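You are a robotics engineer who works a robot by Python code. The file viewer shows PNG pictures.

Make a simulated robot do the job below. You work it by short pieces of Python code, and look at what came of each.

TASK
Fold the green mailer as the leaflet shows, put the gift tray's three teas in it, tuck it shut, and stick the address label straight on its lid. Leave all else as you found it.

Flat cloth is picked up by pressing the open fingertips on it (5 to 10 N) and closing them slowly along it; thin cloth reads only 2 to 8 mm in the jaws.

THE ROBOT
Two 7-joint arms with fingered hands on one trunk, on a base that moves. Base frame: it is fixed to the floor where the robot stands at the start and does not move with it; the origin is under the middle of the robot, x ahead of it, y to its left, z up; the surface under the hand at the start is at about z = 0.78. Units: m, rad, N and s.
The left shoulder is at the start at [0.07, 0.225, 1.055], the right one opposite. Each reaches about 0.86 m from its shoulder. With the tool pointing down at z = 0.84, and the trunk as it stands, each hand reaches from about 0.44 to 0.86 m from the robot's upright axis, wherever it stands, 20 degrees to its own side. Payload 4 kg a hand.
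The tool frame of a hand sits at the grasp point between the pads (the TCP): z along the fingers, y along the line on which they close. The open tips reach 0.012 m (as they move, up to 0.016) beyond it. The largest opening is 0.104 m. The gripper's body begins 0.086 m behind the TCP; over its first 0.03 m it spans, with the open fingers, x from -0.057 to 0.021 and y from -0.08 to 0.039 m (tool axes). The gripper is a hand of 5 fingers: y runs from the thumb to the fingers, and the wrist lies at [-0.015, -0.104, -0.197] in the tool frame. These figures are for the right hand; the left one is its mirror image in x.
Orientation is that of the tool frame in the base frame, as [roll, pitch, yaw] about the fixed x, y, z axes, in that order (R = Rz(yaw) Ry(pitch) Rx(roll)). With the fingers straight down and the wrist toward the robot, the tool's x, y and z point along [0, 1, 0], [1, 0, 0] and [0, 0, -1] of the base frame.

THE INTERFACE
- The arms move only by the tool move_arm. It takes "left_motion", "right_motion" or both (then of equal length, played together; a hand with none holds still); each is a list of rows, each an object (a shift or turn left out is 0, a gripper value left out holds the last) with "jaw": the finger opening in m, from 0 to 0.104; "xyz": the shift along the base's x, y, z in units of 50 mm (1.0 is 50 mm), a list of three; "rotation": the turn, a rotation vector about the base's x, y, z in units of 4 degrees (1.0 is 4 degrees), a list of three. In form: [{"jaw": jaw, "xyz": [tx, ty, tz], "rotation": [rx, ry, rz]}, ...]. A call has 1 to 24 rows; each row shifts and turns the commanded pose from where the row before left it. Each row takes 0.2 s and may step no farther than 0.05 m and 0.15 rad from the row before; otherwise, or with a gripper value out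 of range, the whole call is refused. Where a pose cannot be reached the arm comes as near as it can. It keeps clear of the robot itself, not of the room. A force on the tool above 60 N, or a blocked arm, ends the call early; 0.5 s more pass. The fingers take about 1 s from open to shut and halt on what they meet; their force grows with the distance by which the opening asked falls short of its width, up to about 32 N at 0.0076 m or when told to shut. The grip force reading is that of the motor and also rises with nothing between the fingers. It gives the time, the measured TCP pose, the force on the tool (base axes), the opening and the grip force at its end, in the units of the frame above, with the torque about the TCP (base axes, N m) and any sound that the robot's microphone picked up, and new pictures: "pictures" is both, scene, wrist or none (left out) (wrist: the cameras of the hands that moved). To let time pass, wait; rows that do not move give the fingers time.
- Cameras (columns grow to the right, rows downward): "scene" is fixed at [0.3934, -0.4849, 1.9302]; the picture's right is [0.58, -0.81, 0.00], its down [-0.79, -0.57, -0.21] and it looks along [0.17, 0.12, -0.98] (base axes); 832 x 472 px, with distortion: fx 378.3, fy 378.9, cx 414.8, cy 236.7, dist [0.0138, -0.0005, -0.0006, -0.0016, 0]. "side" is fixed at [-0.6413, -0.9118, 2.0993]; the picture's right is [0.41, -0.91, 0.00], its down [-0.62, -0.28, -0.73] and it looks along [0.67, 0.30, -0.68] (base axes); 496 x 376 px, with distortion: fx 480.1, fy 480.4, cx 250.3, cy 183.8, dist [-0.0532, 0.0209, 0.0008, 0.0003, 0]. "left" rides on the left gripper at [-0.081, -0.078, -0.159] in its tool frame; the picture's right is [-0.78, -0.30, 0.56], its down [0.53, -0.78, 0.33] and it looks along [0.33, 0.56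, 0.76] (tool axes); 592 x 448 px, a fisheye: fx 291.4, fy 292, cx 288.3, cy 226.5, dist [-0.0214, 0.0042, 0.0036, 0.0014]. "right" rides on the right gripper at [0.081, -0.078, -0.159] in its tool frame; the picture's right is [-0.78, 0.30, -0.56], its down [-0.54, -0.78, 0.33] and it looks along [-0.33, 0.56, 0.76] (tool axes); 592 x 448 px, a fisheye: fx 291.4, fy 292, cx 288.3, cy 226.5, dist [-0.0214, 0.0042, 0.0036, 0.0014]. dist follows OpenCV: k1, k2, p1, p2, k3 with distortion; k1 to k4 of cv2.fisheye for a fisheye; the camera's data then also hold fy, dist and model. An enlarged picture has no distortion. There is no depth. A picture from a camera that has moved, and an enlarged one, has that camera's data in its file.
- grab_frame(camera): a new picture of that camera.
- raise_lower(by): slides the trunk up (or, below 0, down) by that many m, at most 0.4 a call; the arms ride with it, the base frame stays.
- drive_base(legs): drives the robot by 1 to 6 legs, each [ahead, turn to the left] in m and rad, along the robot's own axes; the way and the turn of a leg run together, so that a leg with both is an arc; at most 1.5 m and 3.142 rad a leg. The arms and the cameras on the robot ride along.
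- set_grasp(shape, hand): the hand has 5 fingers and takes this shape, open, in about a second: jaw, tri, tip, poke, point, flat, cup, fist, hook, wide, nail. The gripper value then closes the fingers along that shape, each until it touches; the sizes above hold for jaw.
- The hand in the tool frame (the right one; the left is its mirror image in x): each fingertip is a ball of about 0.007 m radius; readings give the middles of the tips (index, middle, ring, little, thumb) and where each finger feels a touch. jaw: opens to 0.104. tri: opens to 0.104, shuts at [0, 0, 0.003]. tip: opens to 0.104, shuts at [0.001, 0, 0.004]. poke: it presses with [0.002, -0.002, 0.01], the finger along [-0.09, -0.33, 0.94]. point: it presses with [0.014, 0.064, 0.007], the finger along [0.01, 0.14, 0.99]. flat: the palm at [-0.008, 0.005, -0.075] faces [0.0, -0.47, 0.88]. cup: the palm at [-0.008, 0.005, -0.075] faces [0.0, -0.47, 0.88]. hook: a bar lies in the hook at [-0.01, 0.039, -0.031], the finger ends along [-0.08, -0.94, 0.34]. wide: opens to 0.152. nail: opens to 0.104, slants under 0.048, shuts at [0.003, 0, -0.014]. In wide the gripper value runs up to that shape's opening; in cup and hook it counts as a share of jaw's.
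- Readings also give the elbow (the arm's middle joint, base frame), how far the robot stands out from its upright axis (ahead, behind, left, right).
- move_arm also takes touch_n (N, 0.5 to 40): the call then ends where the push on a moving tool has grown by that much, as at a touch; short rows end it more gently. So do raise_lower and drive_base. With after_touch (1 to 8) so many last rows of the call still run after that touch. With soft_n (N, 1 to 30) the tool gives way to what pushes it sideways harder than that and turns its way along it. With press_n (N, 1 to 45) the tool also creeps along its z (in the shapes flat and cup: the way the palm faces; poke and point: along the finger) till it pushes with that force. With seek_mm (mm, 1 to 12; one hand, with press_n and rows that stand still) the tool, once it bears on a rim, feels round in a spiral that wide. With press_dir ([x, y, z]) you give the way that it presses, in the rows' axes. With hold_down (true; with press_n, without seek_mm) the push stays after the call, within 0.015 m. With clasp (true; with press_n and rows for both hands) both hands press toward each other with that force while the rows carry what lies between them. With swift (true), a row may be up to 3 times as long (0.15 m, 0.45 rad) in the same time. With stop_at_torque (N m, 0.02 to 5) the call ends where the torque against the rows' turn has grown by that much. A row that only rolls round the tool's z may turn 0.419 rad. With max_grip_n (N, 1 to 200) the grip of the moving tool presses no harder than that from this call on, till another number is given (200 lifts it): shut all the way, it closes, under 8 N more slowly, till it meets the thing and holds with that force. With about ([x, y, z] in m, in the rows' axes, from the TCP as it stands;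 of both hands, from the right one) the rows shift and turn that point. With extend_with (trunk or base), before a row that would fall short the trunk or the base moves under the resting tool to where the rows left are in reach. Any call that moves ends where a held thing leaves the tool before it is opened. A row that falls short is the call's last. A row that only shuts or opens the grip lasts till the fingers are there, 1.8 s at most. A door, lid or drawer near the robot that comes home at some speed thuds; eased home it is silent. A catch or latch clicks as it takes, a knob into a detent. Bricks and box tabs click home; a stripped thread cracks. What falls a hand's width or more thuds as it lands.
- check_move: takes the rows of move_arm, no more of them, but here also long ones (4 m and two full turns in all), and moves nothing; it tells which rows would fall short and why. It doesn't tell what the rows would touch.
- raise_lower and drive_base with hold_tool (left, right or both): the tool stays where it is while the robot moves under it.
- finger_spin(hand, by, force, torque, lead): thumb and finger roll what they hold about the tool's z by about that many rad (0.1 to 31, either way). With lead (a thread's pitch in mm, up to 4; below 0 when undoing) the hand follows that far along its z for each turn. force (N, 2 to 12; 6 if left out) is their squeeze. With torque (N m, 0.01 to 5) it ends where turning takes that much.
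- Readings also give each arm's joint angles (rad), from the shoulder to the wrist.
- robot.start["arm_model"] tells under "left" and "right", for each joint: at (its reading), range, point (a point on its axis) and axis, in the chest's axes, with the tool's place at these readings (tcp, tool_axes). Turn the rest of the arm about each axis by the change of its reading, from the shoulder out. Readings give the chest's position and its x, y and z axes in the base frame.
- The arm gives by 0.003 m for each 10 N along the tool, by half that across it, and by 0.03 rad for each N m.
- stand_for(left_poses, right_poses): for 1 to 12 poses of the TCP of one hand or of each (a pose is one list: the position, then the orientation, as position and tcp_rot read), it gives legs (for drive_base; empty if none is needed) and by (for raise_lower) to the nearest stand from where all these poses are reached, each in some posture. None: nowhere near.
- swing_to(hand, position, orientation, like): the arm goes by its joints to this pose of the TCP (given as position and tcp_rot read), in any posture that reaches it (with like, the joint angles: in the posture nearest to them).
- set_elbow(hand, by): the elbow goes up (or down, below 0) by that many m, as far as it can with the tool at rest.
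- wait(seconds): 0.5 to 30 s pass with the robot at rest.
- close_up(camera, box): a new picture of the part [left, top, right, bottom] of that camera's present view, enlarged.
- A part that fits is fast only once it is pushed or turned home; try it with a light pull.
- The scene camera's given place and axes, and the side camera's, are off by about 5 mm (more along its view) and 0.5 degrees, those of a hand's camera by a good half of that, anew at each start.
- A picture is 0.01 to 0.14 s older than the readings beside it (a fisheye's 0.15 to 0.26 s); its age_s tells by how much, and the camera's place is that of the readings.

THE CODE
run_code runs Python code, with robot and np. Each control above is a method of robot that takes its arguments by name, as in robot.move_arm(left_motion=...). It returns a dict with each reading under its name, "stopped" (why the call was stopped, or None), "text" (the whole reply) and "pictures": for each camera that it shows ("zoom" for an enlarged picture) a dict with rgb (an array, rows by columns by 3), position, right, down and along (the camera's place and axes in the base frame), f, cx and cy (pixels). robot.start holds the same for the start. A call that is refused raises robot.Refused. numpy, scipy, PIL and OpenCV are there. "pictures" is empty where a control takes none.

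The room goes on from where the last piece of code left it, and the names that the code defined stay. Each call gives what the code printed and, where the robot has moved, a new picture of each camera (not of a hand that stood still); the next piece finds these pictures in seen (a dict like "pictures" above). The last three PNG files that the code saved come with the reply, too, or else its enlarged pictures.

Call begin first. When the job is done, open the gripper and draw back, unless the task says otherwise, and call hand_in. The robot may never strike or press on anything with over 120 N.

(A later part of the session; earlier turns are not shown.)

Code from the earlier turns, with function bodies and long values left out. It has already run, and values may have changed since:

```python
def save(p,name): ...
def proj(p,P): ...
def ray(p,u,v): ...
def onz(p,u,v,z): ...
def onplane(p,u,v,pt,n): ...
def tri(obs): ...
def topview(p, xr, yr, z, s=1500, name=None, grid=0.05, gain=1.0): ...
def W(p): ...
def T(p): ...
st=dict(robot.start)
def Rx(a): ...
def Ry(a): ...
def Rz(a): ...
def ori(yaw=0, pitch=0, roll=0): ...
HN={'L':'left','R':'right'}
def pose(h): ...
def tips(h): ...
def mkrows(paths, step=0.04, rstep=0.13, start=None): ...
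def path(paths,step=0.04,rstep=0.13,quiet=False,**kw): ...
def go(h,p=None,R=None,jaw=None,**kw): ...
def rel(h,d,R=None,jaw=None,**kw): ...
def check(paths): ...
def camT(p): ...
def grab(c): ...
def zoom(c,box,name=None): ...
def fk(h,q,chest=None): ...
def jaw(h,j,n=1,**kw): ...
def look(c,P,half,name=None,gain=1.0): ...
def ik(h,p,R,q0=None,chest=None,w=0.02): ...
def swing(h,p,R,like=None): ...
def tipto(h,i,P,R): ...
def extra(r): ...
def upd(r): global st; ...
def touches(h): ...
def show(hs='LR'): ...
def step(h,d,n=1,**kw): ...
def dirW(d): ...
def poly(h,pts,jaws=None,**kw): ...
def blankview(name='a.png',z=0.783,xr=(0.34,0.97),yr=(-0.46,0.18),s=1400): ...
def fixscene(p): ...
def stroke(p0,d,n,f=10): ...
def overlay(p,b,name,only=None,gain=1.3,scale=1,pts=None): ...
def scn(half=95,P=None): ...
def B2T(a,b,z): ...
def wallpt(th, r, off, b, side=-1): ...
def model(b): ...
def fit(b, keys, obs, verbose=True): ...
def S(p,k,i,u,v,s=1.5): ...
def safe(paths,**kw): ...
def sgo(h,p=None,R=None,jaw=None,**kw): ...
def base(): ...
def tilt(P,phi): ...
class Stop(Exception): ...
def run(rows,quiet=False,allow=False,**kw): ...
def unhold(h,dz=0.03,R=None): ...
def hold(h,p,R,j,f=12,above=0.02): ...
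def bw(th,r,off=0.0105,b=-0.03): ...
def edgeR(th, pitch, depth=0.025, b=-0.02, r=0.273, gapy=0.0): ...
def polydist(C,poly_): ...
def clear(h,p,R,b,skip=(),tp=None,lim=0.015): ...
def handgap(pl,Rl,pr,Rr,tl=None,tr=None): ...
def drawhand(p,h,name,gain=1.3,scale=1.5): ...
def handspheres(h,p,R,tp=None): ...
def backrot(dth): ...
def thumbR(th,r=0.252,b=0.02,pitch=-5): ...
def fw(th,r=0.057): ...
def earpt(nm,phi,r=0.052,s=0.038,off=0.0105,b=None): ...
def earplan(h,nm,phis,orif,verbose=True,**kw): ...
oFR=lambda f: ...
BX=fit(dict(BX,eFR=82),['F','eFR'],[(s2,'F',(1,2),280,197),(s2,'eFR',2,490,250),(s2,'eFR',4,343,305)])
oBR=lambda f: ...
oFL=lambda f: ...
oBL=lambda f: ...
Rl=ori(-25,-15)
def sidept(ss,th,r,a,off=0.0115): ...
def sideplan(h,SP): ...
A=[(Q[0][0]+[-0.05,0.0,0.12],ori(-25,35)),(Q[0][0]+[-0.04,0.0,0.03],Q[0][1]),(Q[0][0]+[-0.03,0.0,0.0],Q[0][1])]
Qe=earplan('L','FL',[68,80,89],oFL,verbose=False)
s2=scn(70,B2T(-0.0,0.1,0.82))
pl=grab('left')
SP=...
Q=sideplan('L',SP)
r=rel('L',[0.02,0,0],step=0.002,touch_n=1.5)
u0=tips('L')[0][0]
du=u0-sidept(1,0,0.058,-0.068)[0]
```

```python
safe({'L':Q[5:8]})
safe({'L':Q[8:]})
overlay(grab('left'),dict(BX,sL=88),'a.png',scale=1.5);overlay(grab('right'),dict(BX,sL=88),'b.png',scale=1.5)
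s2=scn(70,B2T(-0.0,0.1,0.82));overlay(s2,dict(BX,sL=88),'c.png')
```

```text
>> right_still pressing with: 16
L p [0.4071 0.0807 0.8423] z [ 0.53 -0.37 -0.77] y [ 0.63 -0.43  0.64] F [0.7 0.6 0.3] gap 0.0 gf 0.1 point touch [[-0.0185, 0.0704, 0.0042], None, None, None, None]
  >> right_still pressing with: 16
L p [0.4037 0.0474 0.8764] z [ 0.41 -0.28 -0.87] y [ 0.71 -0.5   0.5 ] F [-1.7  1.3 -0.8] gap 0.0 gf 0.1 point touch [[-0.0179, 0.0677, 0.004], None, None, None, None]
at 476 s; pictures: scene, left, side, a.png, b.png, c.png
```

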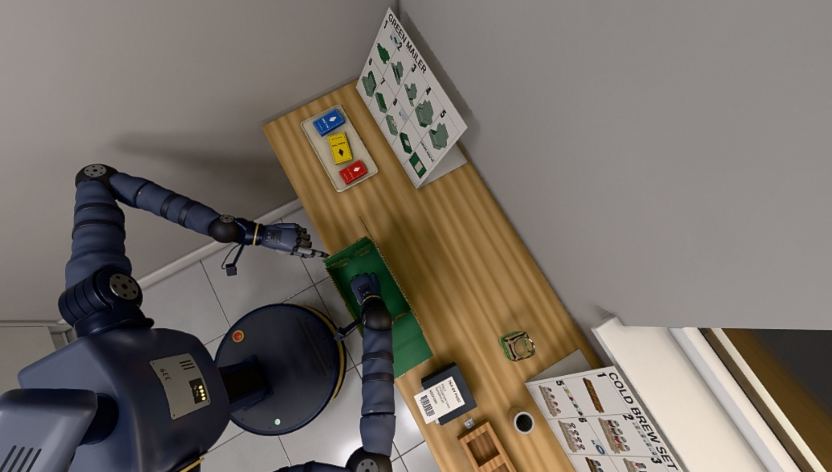

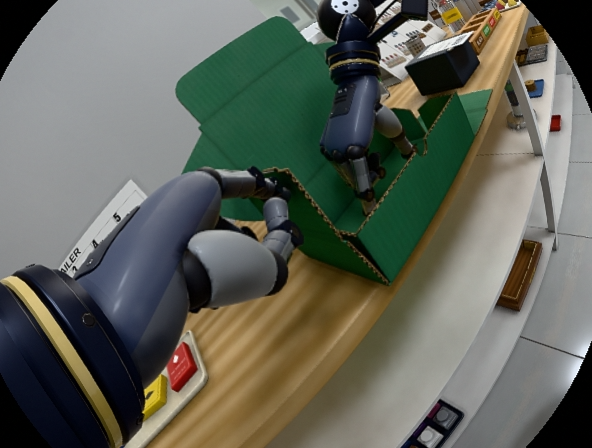

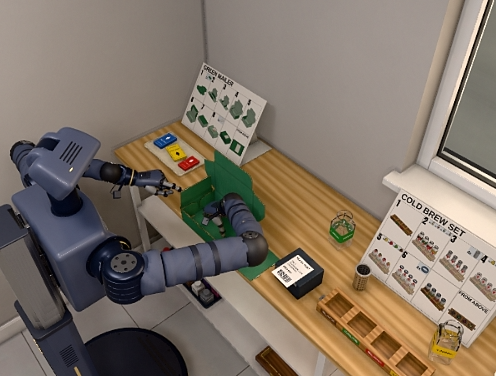

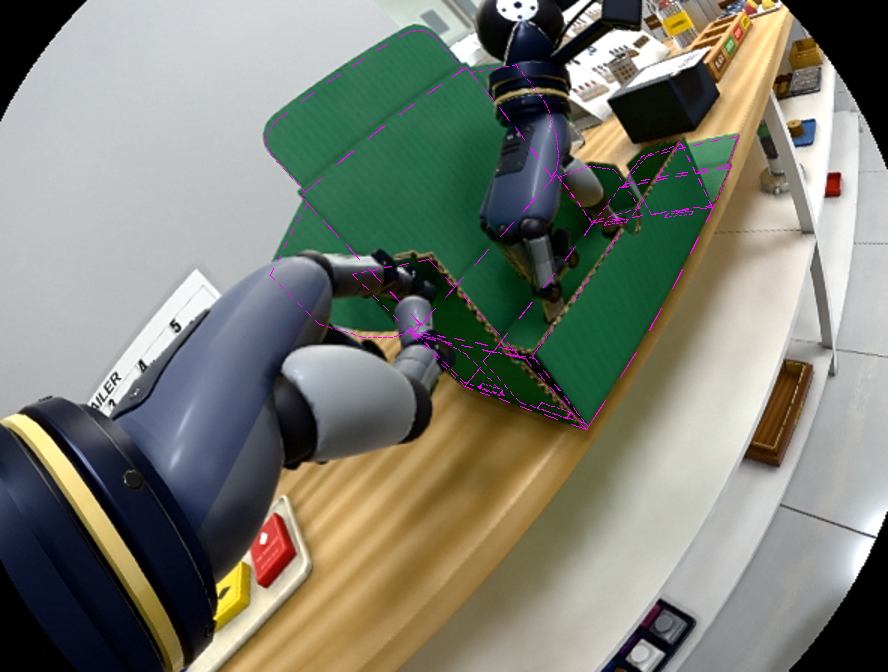

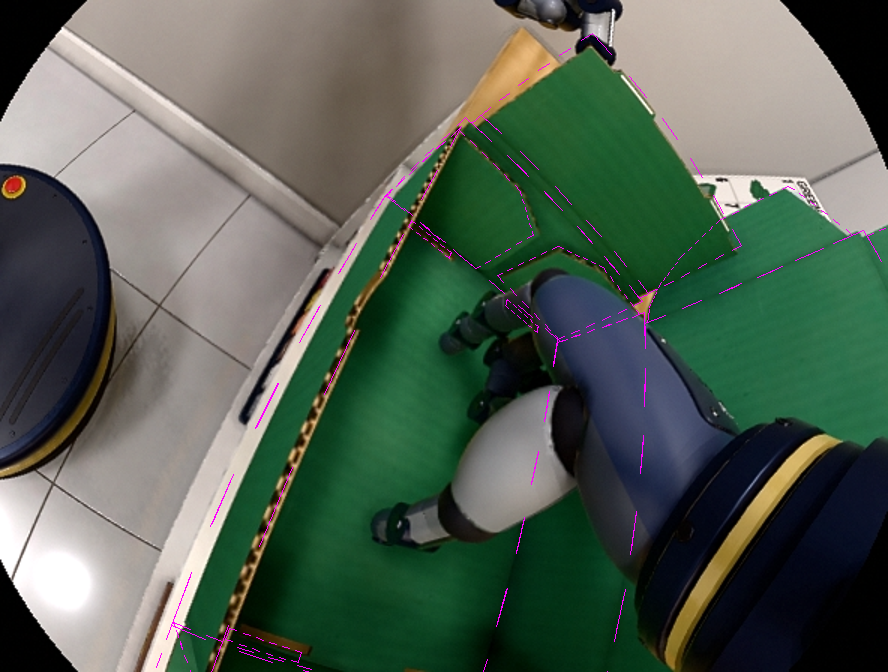

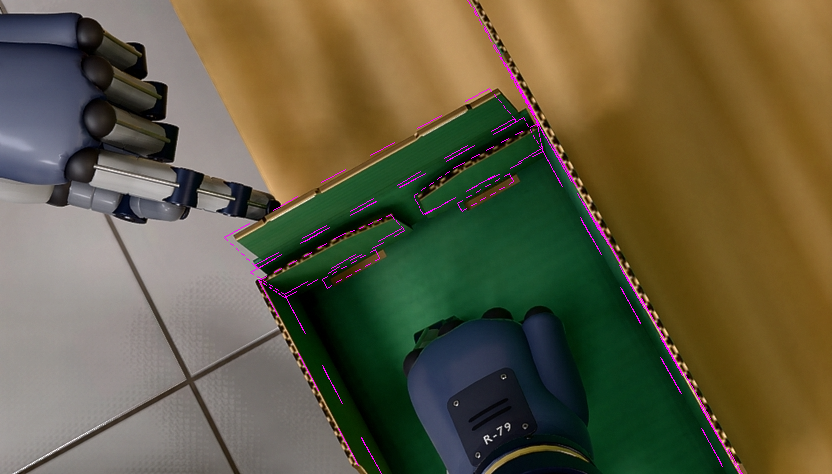

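```python
Qb=sideplan('L',[(80,0.12,-0.05,33,35),(68,0.115,-0.05,33,35),(55,0.115,-0.05,33,35),(44,0.115,-0.05,33,35),(42,0.115,-0.10,33,35)])
safe({'L':Qb})
pr=grab('right');pl=grab('left');overlay(pl,dict(BX,sL=55),'a.png',scale=1.5);overlay(pr,dict(BX,sL=55),'b.png',scale=1.5)
s2=scn(70,B2T(-0.0,0.1,0.82));overlay(s2,dict(BX,sL=55),'c.png')
```

```text
80 [('iL', 'tip0', 5)]
68 [('iL', 'f0', 3)]
55 [('iL', 'f0', -1)]
44 [('iL', 'f0', -5)]
42 []
  >> right_still pressing with: 16
L p [0.3536 0.1243 0.817 ] z [ 0.45 -0.32 -0.84] y [ 0.69 -0.48  0.55] F [0.1 0.  0.3] gap 0.0961 gf 0.1 point touch None
at 477 s; pictures: scene, left, side, a.png, b.png, c.png
```

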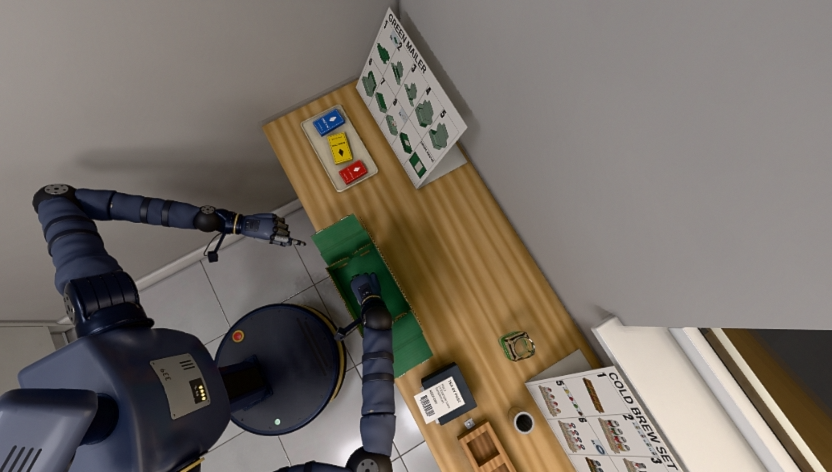

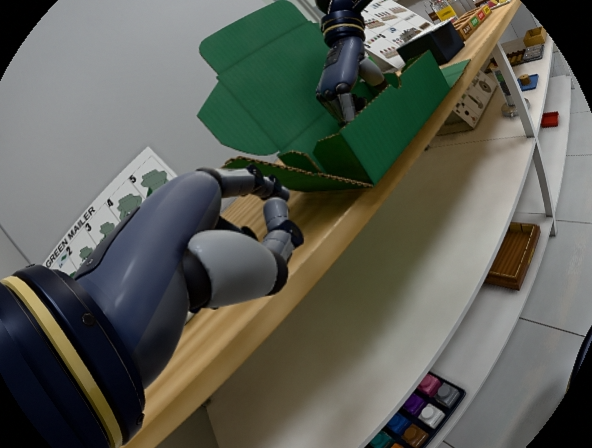

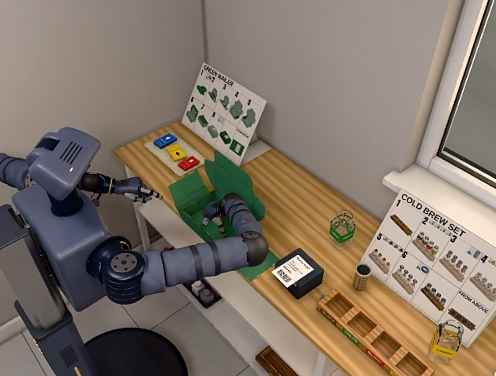

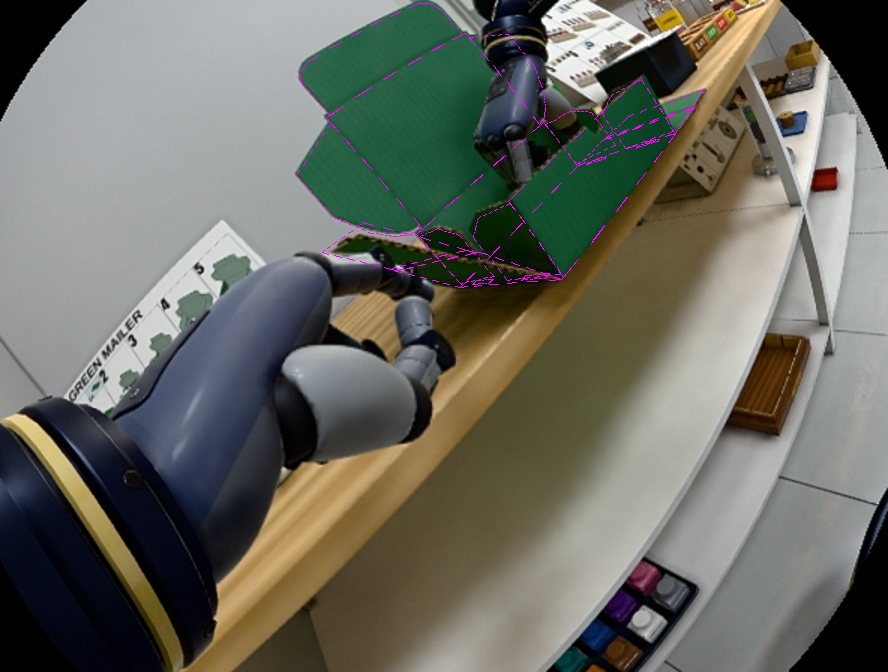

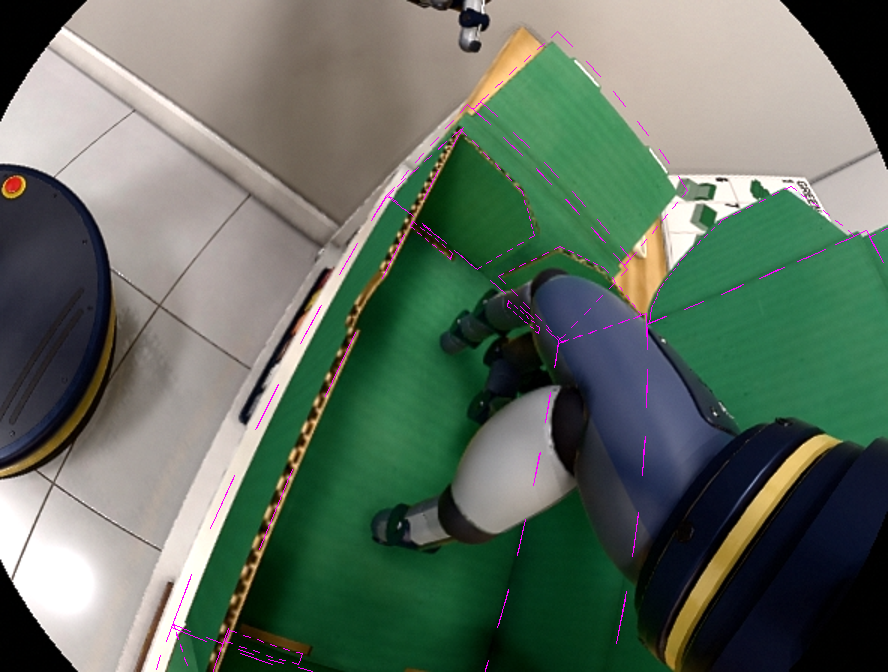

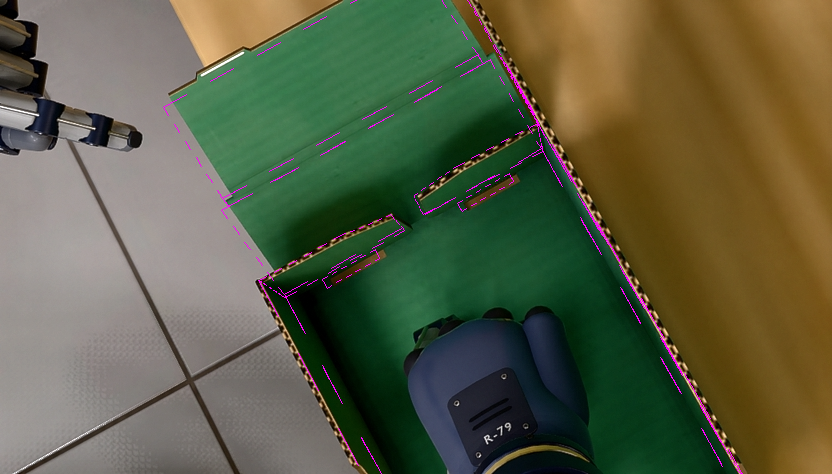

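```python
BX['sL']=51
unhold('R',0.012)
Rr=ori(90,0,12)
p=B2T(-0.045,-0.035,0.799);print(clear('R',p,Rr,BX),clear('R',B2T(-0.068,-0.035,0.799),Rr,BX))
sgo('R',p,Rr,0.085)
step('R',[-0.033,0,0],n=11)
step('R',[0.02,0,0],n=2)
pr=grab('right');pl=grab('left');s2=scn(110,B2T(-0.0,-0.03,0.82))
overlay(pr,BX,'b.png',scale=1.5);overlay(s2,BX,'c.png')
```

```text
[('base', 'tip0', 6), ('eFR', 'thumb', 11)] [('base', 'tip0', 6), ('F', 'tip4', -3), ('eFR', 'thumb', 11)]
R p [ 0.4496 -0.1601  0.8006] z [-0.21  0.   -0.98] y [-0.  1.  0.] F [-0.2  0.1  0.3] gap 0.0843 gf 0.1 tip touch None
R p [ 0.416  -0.1597  0.8006] z [-0.21  0.   -0.98] y [-0.  1.  0.] F [-0.3  0.1  0. ] gap 0.0814 gf 0.1 tip touch None
R p [ 0.4346 -0.1594  0.8013] z [-0.21  0.   -0.98] y [-0.  1.  0.] F [ 0.5 -0.6  0.9] gap 0.0813 gf 0.0 tip touch None
at 483 s; pictures: scene, right, side, b.png, c.png
```

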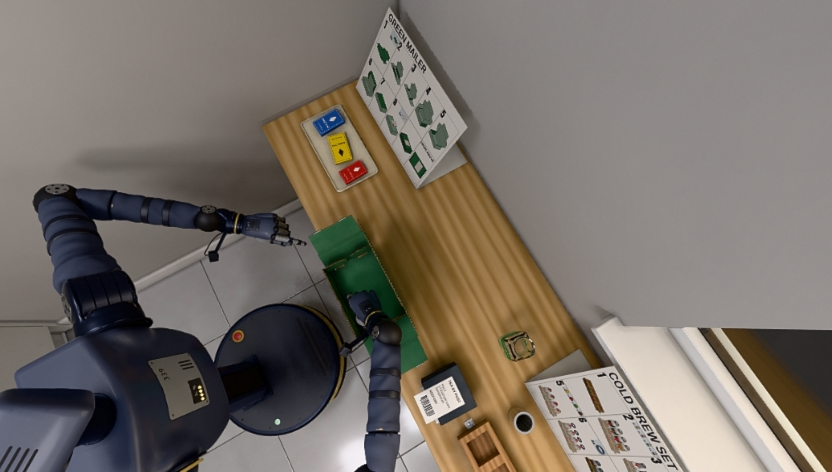

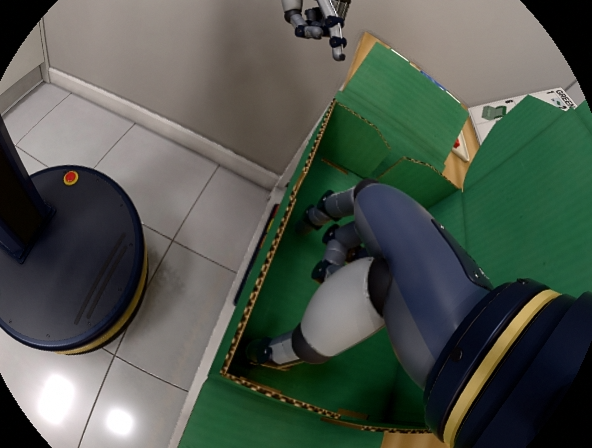

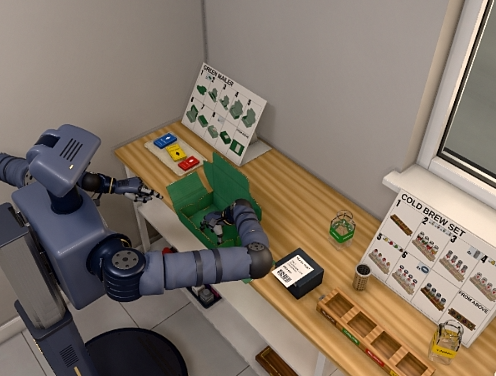

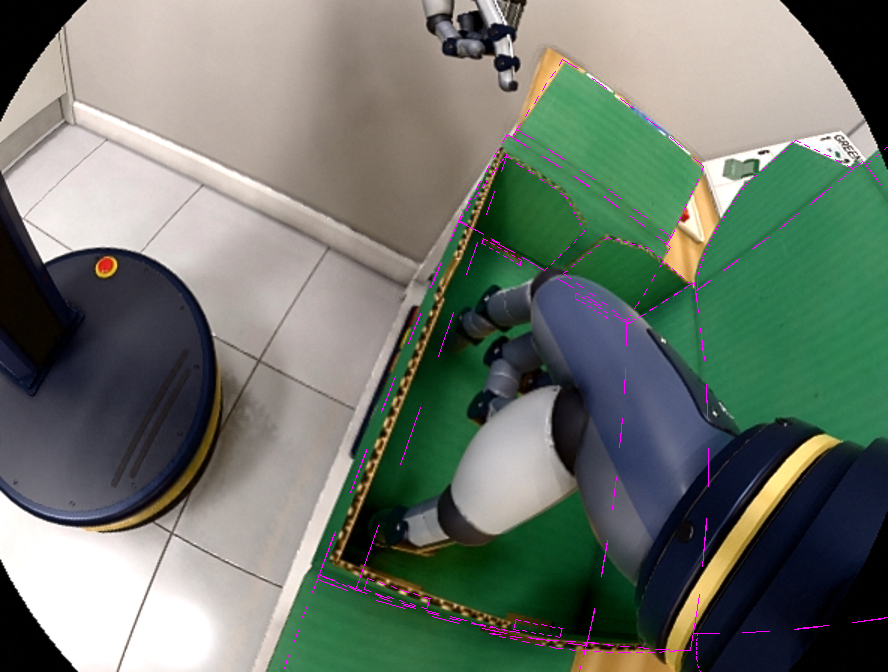

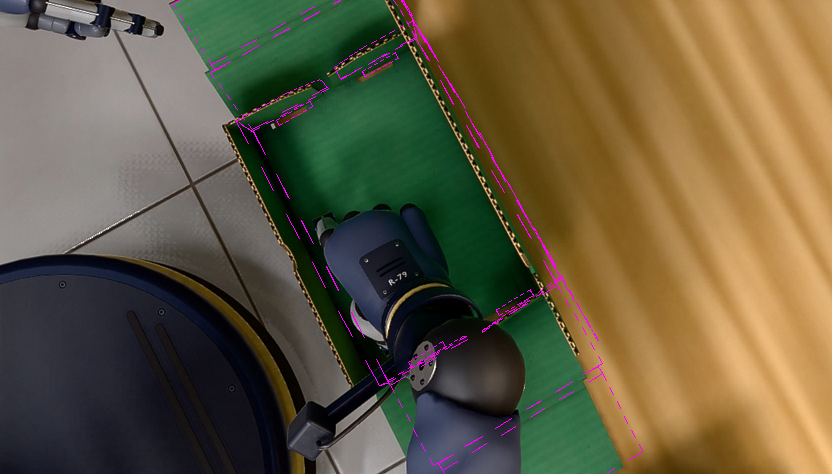

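```python
safe({'R':[(B2T(-0.03,-0.035,0.81),ori(90,0,0)),(B2T(-0.03,-0.04,0.91),ori(90,0,0)),(B2T(-0.06,-0.22,0.93),ori(50,10))]})
sgo('L',B2T(-0.10,0.2,0.97),ori(-50,10))
upd(robot.set_grasp(shape='tip',hand='left'));upd(robot.set_grasp(shape='point',hand='right'))
pr=grab('right');pl=grab('left');s2=scn(110,B2T(-0.0,-0.0,0.82))
B1=dict(BX,u=BX['u']-0.011,yaw=-0.5)
overlay(pl,B1,'a.png',scale=1.5);overlay(pr,B1,'b.png',scale=1.5);overlay(s2,B1,'c.png')
```

```text
R p [ 0.4375 -0.3449  0.9296] z [ 0.11  0.13 -0.99] y [0.64 0.75 0.17] F [0.6 0.4 0.2] gap 0.0813 gf 0.0 tip touch None
L p [0.3874 0.0709 0.9696] z [ 0.11 -0.14 -0.98] y [ 0.63 -0.76  0.18] F [-0.3  0.6  0.8] gap 0.0961 gf 0.0 point touch None
at 493 s; pictures: scene, right, left, side, a.png, b.png, c.png
```

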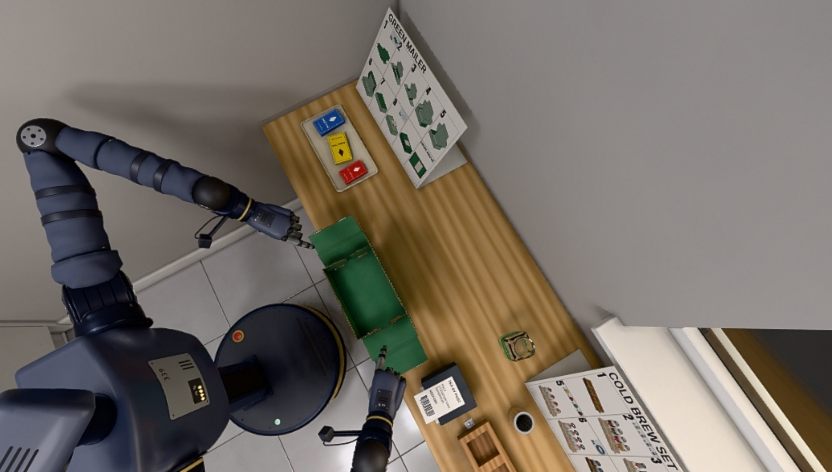

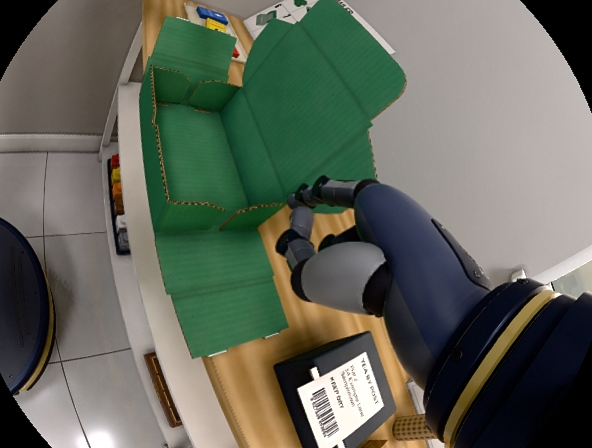

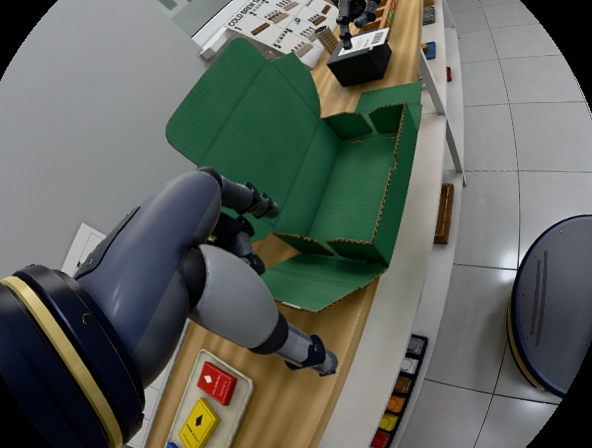

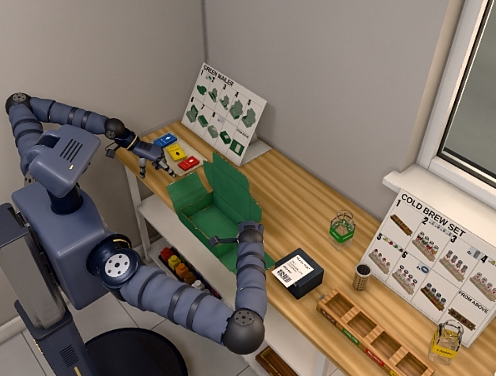

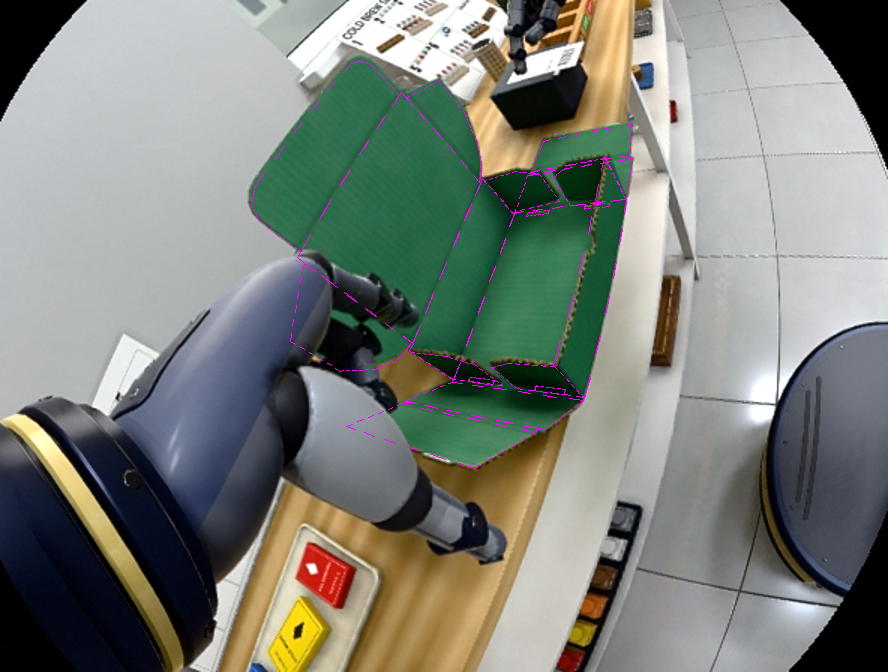

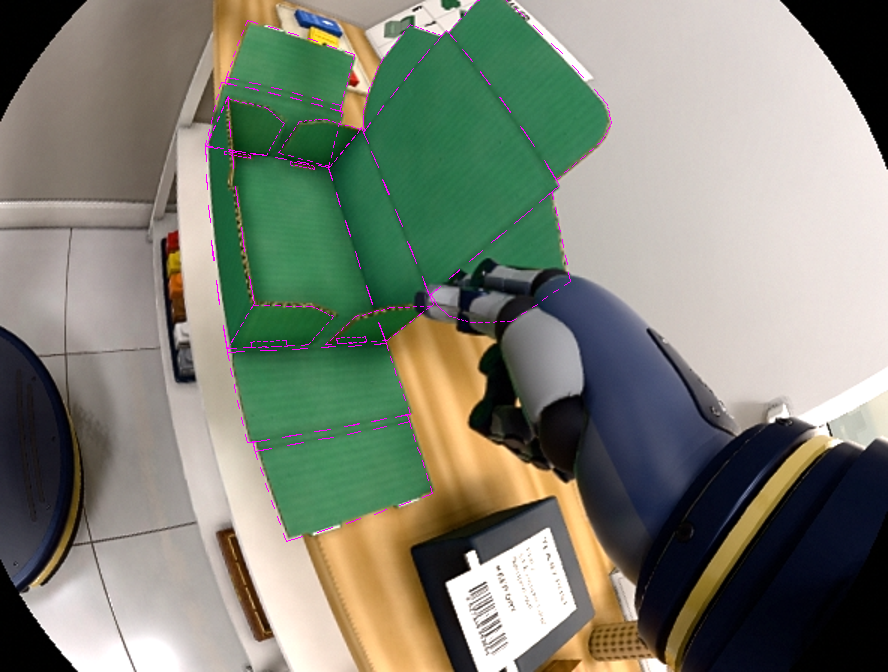

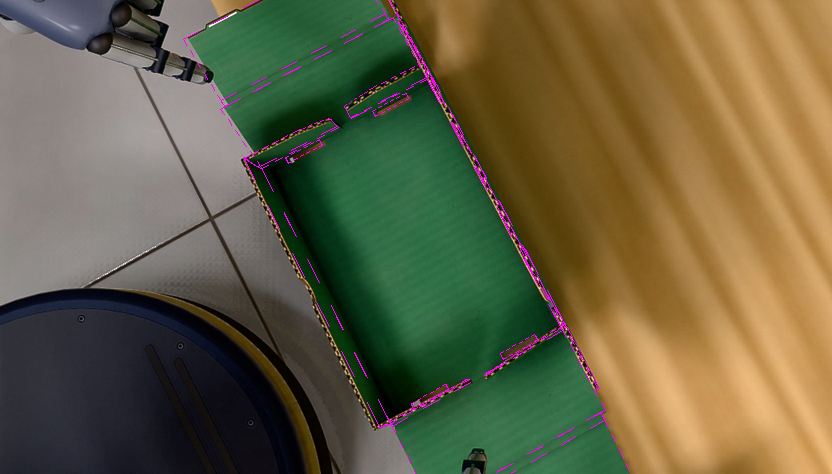

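```python
BX=dict(B1,F=89)
Rl=ori(-90,0,3);p=B2T(-0.008,-0.005,0.793)
jaw('L',0.085,quiet=True)
W_=[(B2T(-0.03,0.10,0.97),ori(-75,0,3)),(p+[0,0,0.12],Rl)]
print([clear('L',*q,BX,skip=('base',)) for q in W_+[(p,Rl)]],handgap(*W_[1],*pose('R')))
safe({'L':W_})
hold('L',p,Rl,0.085,f=16)
print(st['right_fingertips'])
SP=[(-8,0.058,-0.063,70,25),(0,0.058,-0.063,70,25),(10,0.058,-0.063,70,25),(20,0.058,-0.062,70,25),(30,0.06,-0.058,66,28),(42,0.075,-0.056,55,32),(55,0.095,-0.054,48,35),(68,0.11,-0.052,40,35),(80,0.12,-0.05,33,35),(88,0.125,-0.05,30,35)]
Q=sideplan('R',SP)
A=[(Q[0][0]+[-0.05,0.0,0.17],ori(25,25)),(Q[0][0]+[-0.05,0.0,0.12],ori(25,35)),(Q[0][0]+[-0.04,0.0,0.03],Q[0][1]),(Q[0][0]+[-0.03,0.0,0.0],Q[0][1])]
print([clear('R',*q,BX) for q in A])
check({'R':A+Q})
```

```text
[[], [], []] ('f0', 'tip0', 91)
Traceback (most recent call last):
  File "code80", line 7, in <module>
    safe({'L':W_})
    ~~~~^^^^^^^^^^
  File "code41", line 6, in safe
    raise RuntimeError('reach: '+r['text'].split('\n')[0])
RuntimeError: reach: left hand would fall short: row 2 (row 2: joint 1, 2 at its end (1 is at the shoulder); short by 0.05 m and 0.105 rad; another posture of the arm reaches the last pose; with extend_with the robot looks for a place from which the rows are in reach)
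at 496 s; pictures: scene, left, side
```

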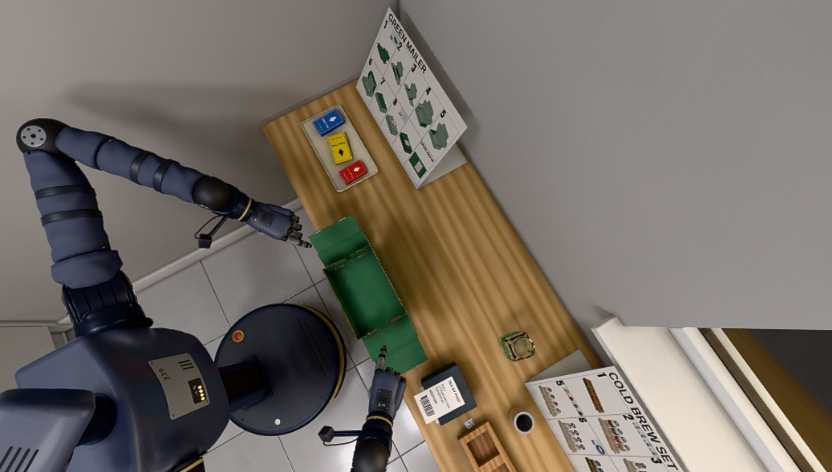

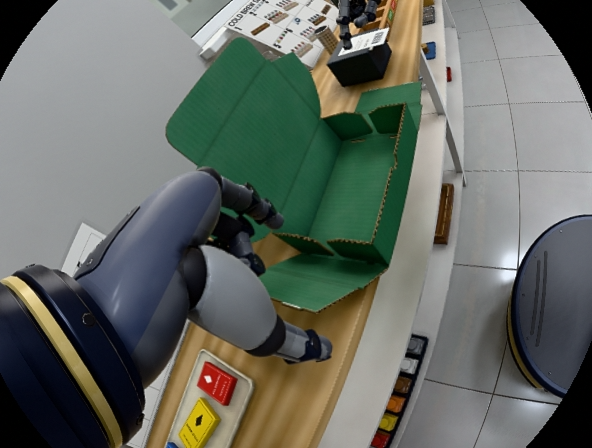

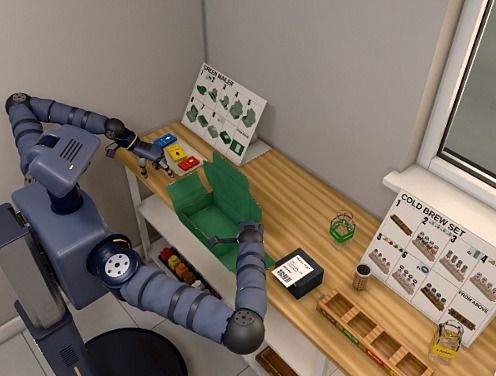

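```python
print(st['left_joint angles'],T(st['left_elbow']),st['right_joint angles'])
q,e1,e2,pts=ik('L',*pose('L'),np.array([0.7,0.7,-0.9,1.9,0.9,-1.0,0.0]));print(np.round(q,2),e1,e2,np.round(pts[3],2))
r=upd(robot.set_elbow(hand='left',by=-0.25));extra(r);print(st['left_joint angles'],T(st['left_elbow']));show('L')
check({'L':W_+[(p,Rl)]})
```

```text
[-0.595, 1.855, 0.489, 2.297, 1.714, -0.501, -0.061] [0.09682532 0.39834166 1.2223    ] [1.84, 1.297, -2.016, 2.162, 1.52, -0.56, 0.002]
[ 0.7   1.33 -0.62  2.29  1.52 -0.94 -0.03] 5.5242985233095605e-05 0.00021702252912619504 [0.1  0.4  1.09]
  >> left hand out of reach, approached as far as the arm can: row 1
[-0.955, 1.752, 0.918, 2.297, 1.648, -0.646, -0.033] [0.09252634 0.40637775 1.1771    ]
L p [0.3887 0.0709 0.9696] z [ 0.11 -0.13 -0.98] y [ 0.63 -0.76  0.17] F [0.3 0.9 0.6] gap 0.0867 gf 0.0 tip touch None
CHECK left hand would fall short: row 2, 3 (row 2: joint 1, 2 at its end (1 is at the shoulder); short by 0.05 m and 0.105 rad; another posture of the arm reaches the last pose; with extend_with the robot looks for a place from which the rows are in reach)
left fingertips at the last pose, as now bent (base frame): [[0.352, -0.362, 0.791], [0.38, -0.316, 0.842], [0.396, -0.32, 0.851], [0.406, -0.323, 0.858], [0.395, -0.272, 0.791]]
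at 498 s; pictures: scene, side
```

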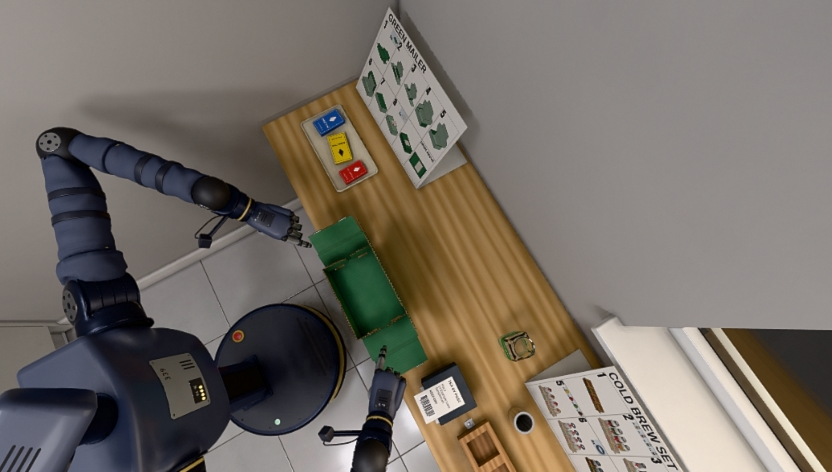

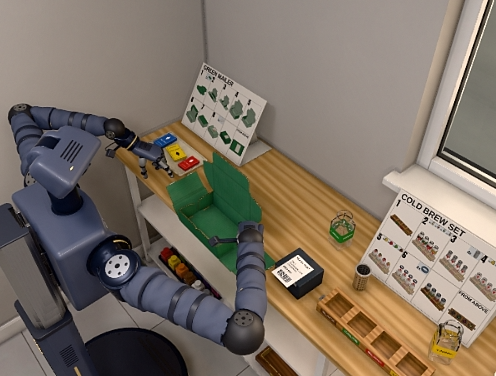

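```python
def swingcheck(h,q):
    q0=np.array(st[HN[h]+'_joint angles']);out=[]
    for s in np.linspace(0,1,7):
        p_,R_,pts=fk(h,q0+(q-q0)*s);out.append(np.concatenate([p_,pts[3]]))
    print(np.round(out,2))
pt,Rt=np.array([0.39,0.07,1.02]),pose('L')[1]
go('L',pt,Rt)
q,e1,e2,pts=ik('L',pt,Rt,np.array([0.9,1.0,-0.9,2.2,1.3,-1.0,0.0]));print(np.round(q,2),e1)
swingcheck('L',q)
```

```text
L p [0.3875 0.0685 1.0209] z [ 0.11 -0.14 -0.98] y [ 0.63 -0.76  0.18] F [ 0.6 -0.5 -0.1] gap 0.0867 gf 0.0 tip touch None
[ 0.98  1.34 -0.72  2.27  1.64 -1.04  0.  ] 3.778111517354056e-05
[[0.39 0.07 1.02 0.09 0.4  1.19]
 [0.39 0.1  1.02 0.07 0.41 1.18]
 [0.39 0.12 1.02 0.05 0.41 1.17]
 [0.39 0.12 1.02 0.05 0.41 1.14]
 [0.39 0.11 1.02 0.06 0.41 1.12]
 [0.39 0.09 1.02 0.08 0.41 1.11]
 [0.39 0.07 1.02 0.11 0.4  1.11]]
at 498 s; pictures: scene, left, side
```

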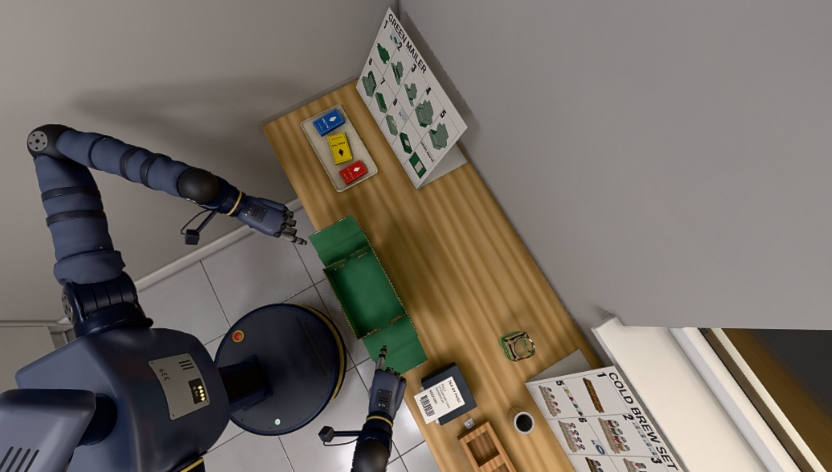

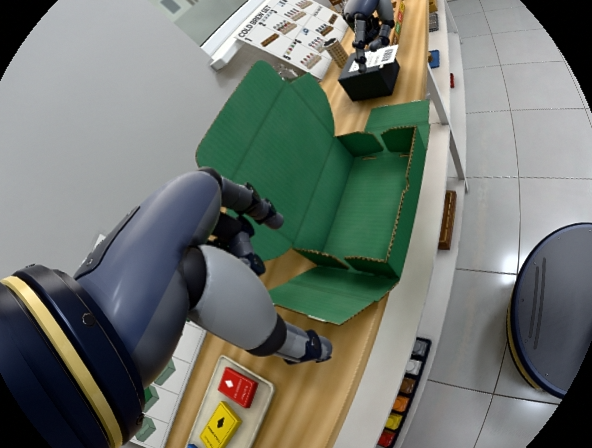

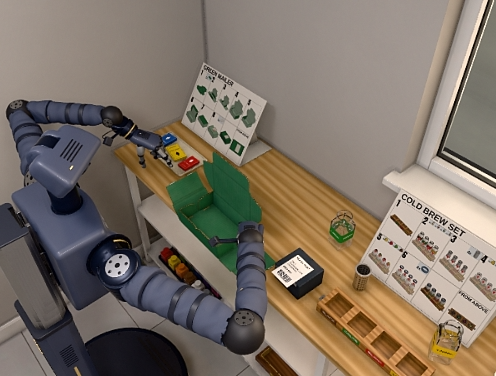

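```python
swing('L',pt,Rt,like=q);print(st['left_joint angles'])
safe({'L':W_})
hold('L',p,Rl,0.085,f=16)
print(st['right_fingertips'])
SP=[(-8,0.058,-0.063,70,25),(0,0.058,-0.063,70,25),(10,0.058,-0.063,70,25),(20,0.058,-0.062,70,25),(30,0.06,-0.058,66,28),(42,0.075,-0.056,55,32),(55,0.095,-0.054,48,35),(68,0.11,-0.052,40,35),(80,0.12,-0.05,33,35),(88,0.125,-0.05,30,35)]
Q=sideplan('R',SP)
A=[(Q[0][0]+[-0.05,0.0,0.17],ori(25,25)),(Q[0][0]+[-0.05,0.0,0.12],ori(25,35)),(Q[0][0]+[-0.04,0.0,0.03],Q[0][1]),(Q[0][0]+[-0.03,0.0,0.0],Q[0][1])]
print([clear('R',*q,BX) for q in A])
check({'R':A+Q})
```

```text
L p [0.3912 0.0683 1.019 ] z [ 0.11 -0.14 -0.98] y [ 0.63 -0.76  0.17] F [ 0.1 -0.5 -0.1] gap 0.0867 gf 0.0 tip touch None
[-0.808, 1.784, 1.007, 2.257, 1.836, -0.805, -0.04]
Traceback (most recent call last):
  File "code83", line 3, in <module>
    safe({'L':W_})
    ~~~~^^^^^^^^^^
  File "code41", line 6, in safe
    raise RuntimeError('reach: '+r['text'].split('\n')[0])
RuntimeError: reach: left hand would fall short: row 2 (row 2: joint 1, 2 at its end (1 is at the shoulder); short by 0.041 m and 0.087 rad; another posture of the arm reaches the last pose; with extend_with the robot looks for a place from which the rows are in reach)
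at 502 s; pictures: scene, left, side
```

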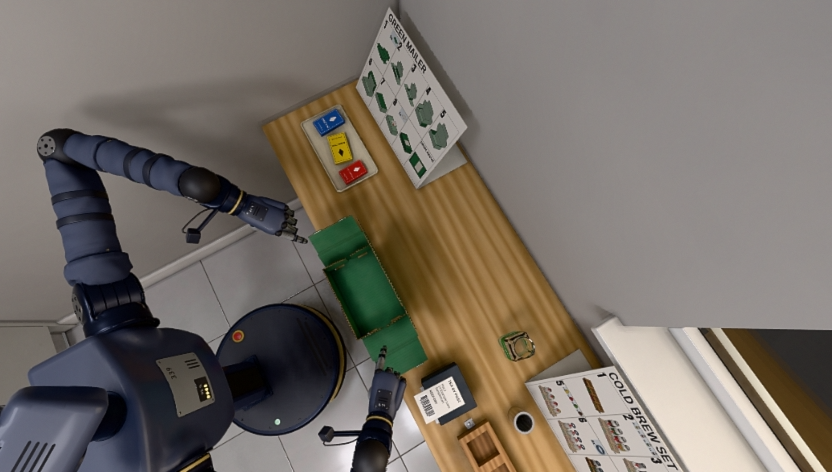

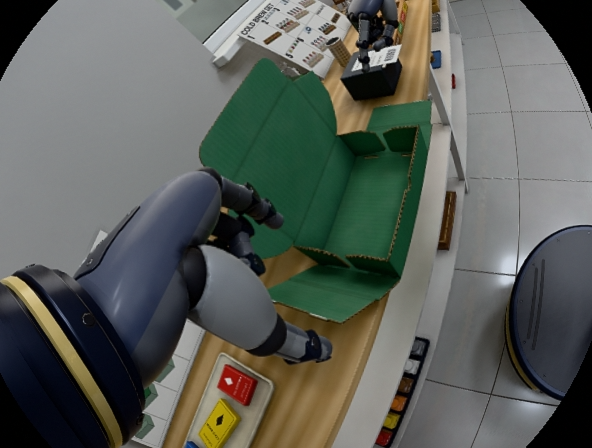

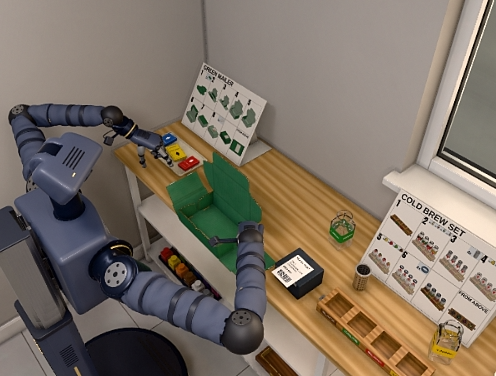

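```python
pt,Rt=np.array([0.52,0.15,1.0]),ori(-35,0)
q,e1,e2,pts=ik('L',pt,Rt,np.array([1.0,0.7,-0.9,1.8,1.1,-1.1,0.3]));print(np.round(q,2),e1)
swingcheck('L',q)
swing('L',pt,Rt,like=q);print(st['left_joint angles'])
check({'L':W_+[(p,Rl)]})
```

```text
[ 1.18  1.04 -0.82  1.75  1.45 -1.36 -0.02] 1.021008681238416e-05
[[0.39 0.07 1.02 0.1  0.4  1.18]
 [0.41 0.15 1.02 0.06 0.41 1.15]
 [0.43 0.2  1.02 0.04 0.41 1.12]
 [0.44 0.22 1.   0.05 0.41 1.08]
 [0.46 0.21 0.99 0.09 0.4  1.05]
 [0.49 0.18 0.98 0.14 0.38 1.05]
 [0.52 0.15 1.   0.2  0.36 1.07]]
L p [0.5198 0.1496 0.999 ] z [-0. -0. -1.] y [ 0.82 -0.57 -0.  ] F [0.1 1.2 0.4] gap 0.0867 gf 0.1 tip touch None
[-0.759, 2.149, 0.693, 1.745, 2.051, -0.723, -0.154]
CHECK left hand would fall short: row 2, 3 (row 2: joint 1, 2 at its end (1 is at the shoulder); short by 0.041 m and 0.087 rad; another posture of the arm reaches the last pose; with extend_with the robot looks for a place from which the rows are in reach)
left fingertips at the last pose, as now bent (base frame): [[0.353, -0.363, 0.79], [0.382, -0.316, 0.841], [0.397, -0.32, 0.85], [0.407, -0.324, 0.858], [0.397, -0.273, 0.791]]
at 506 s; pictures: scene, left, side
```

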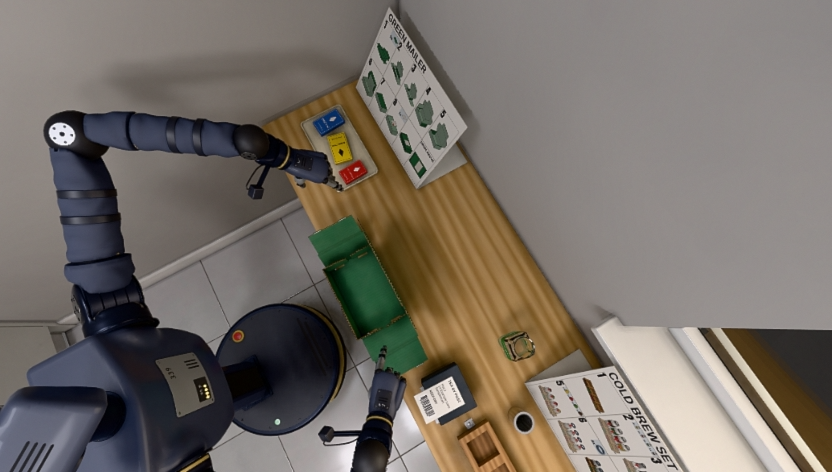

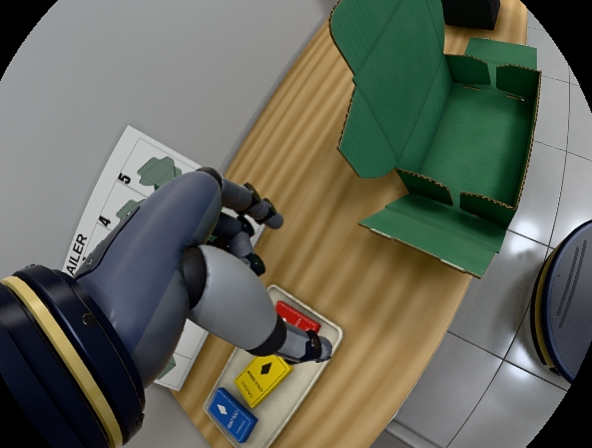

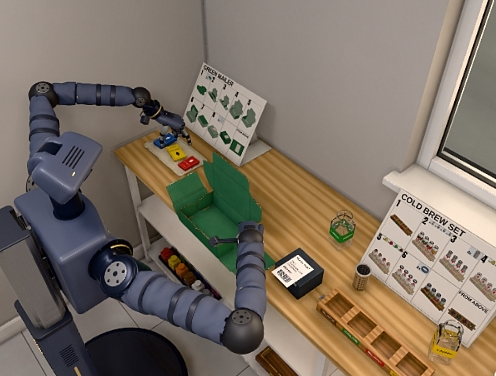

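```python
sgo('L',[0.385,0.145,1.0],ori(-50,10));print(st['left_joint angles'],T(st['left_elbow']))
_,_,pts=fk('L',st['left_joint angles']);print(np.round(pts,3))
sh=pts[1];wr=pts[5];E0=sh+np.array([0,0.33,0]);print(np.linalg.norm(wr-E0),np.linalg.norm(wr-pts[3]))
r=upd(robot.set_elbow(hand='left',by=-0.25));extra(r);print(st['left_joint angles'],T(st['left_elbow']));show('L')
```

```text
L p [0.3852 0.1444 0.9995] z [ 0.13 -0.13 -0.98] y [ 0.63 -0.75  0.18] F [-0.7 -0.1 -1.1] gap 0.0867 gf 0.0 tip touch None
[-0.456, 1.543, 0.618, 2.19, 1.888, -0.923, -0.349] [0.0421383  0.41245195 1.1274    ]
[[0.032 0.014 1.133]
 [0.031 0.084 1.133]
 [0.028 0.183 1.131]
 [0.041 0.414 1.128]
 [0.134 0.376 1.144]
 [0.306 0.259 1.175]
 [0.333 0.228 1.138]]
0.3189345164220906 0.31072155732333406
[-0.257, 1.543, 0.452, 2.182, 1.902, -0.956, -0.339] [0.04198807 0.41514034 1.1204    ]
L p [0.3842 0.146  1.    ] z [ 0.12 -0.13 -0.98] y [ 0.63 -0.75  0.18] F [-0.6 -0.2  0.4] gap 0.0867 gf 0.0 tip touch None
at 510 s; pictures: scene, left, side
```

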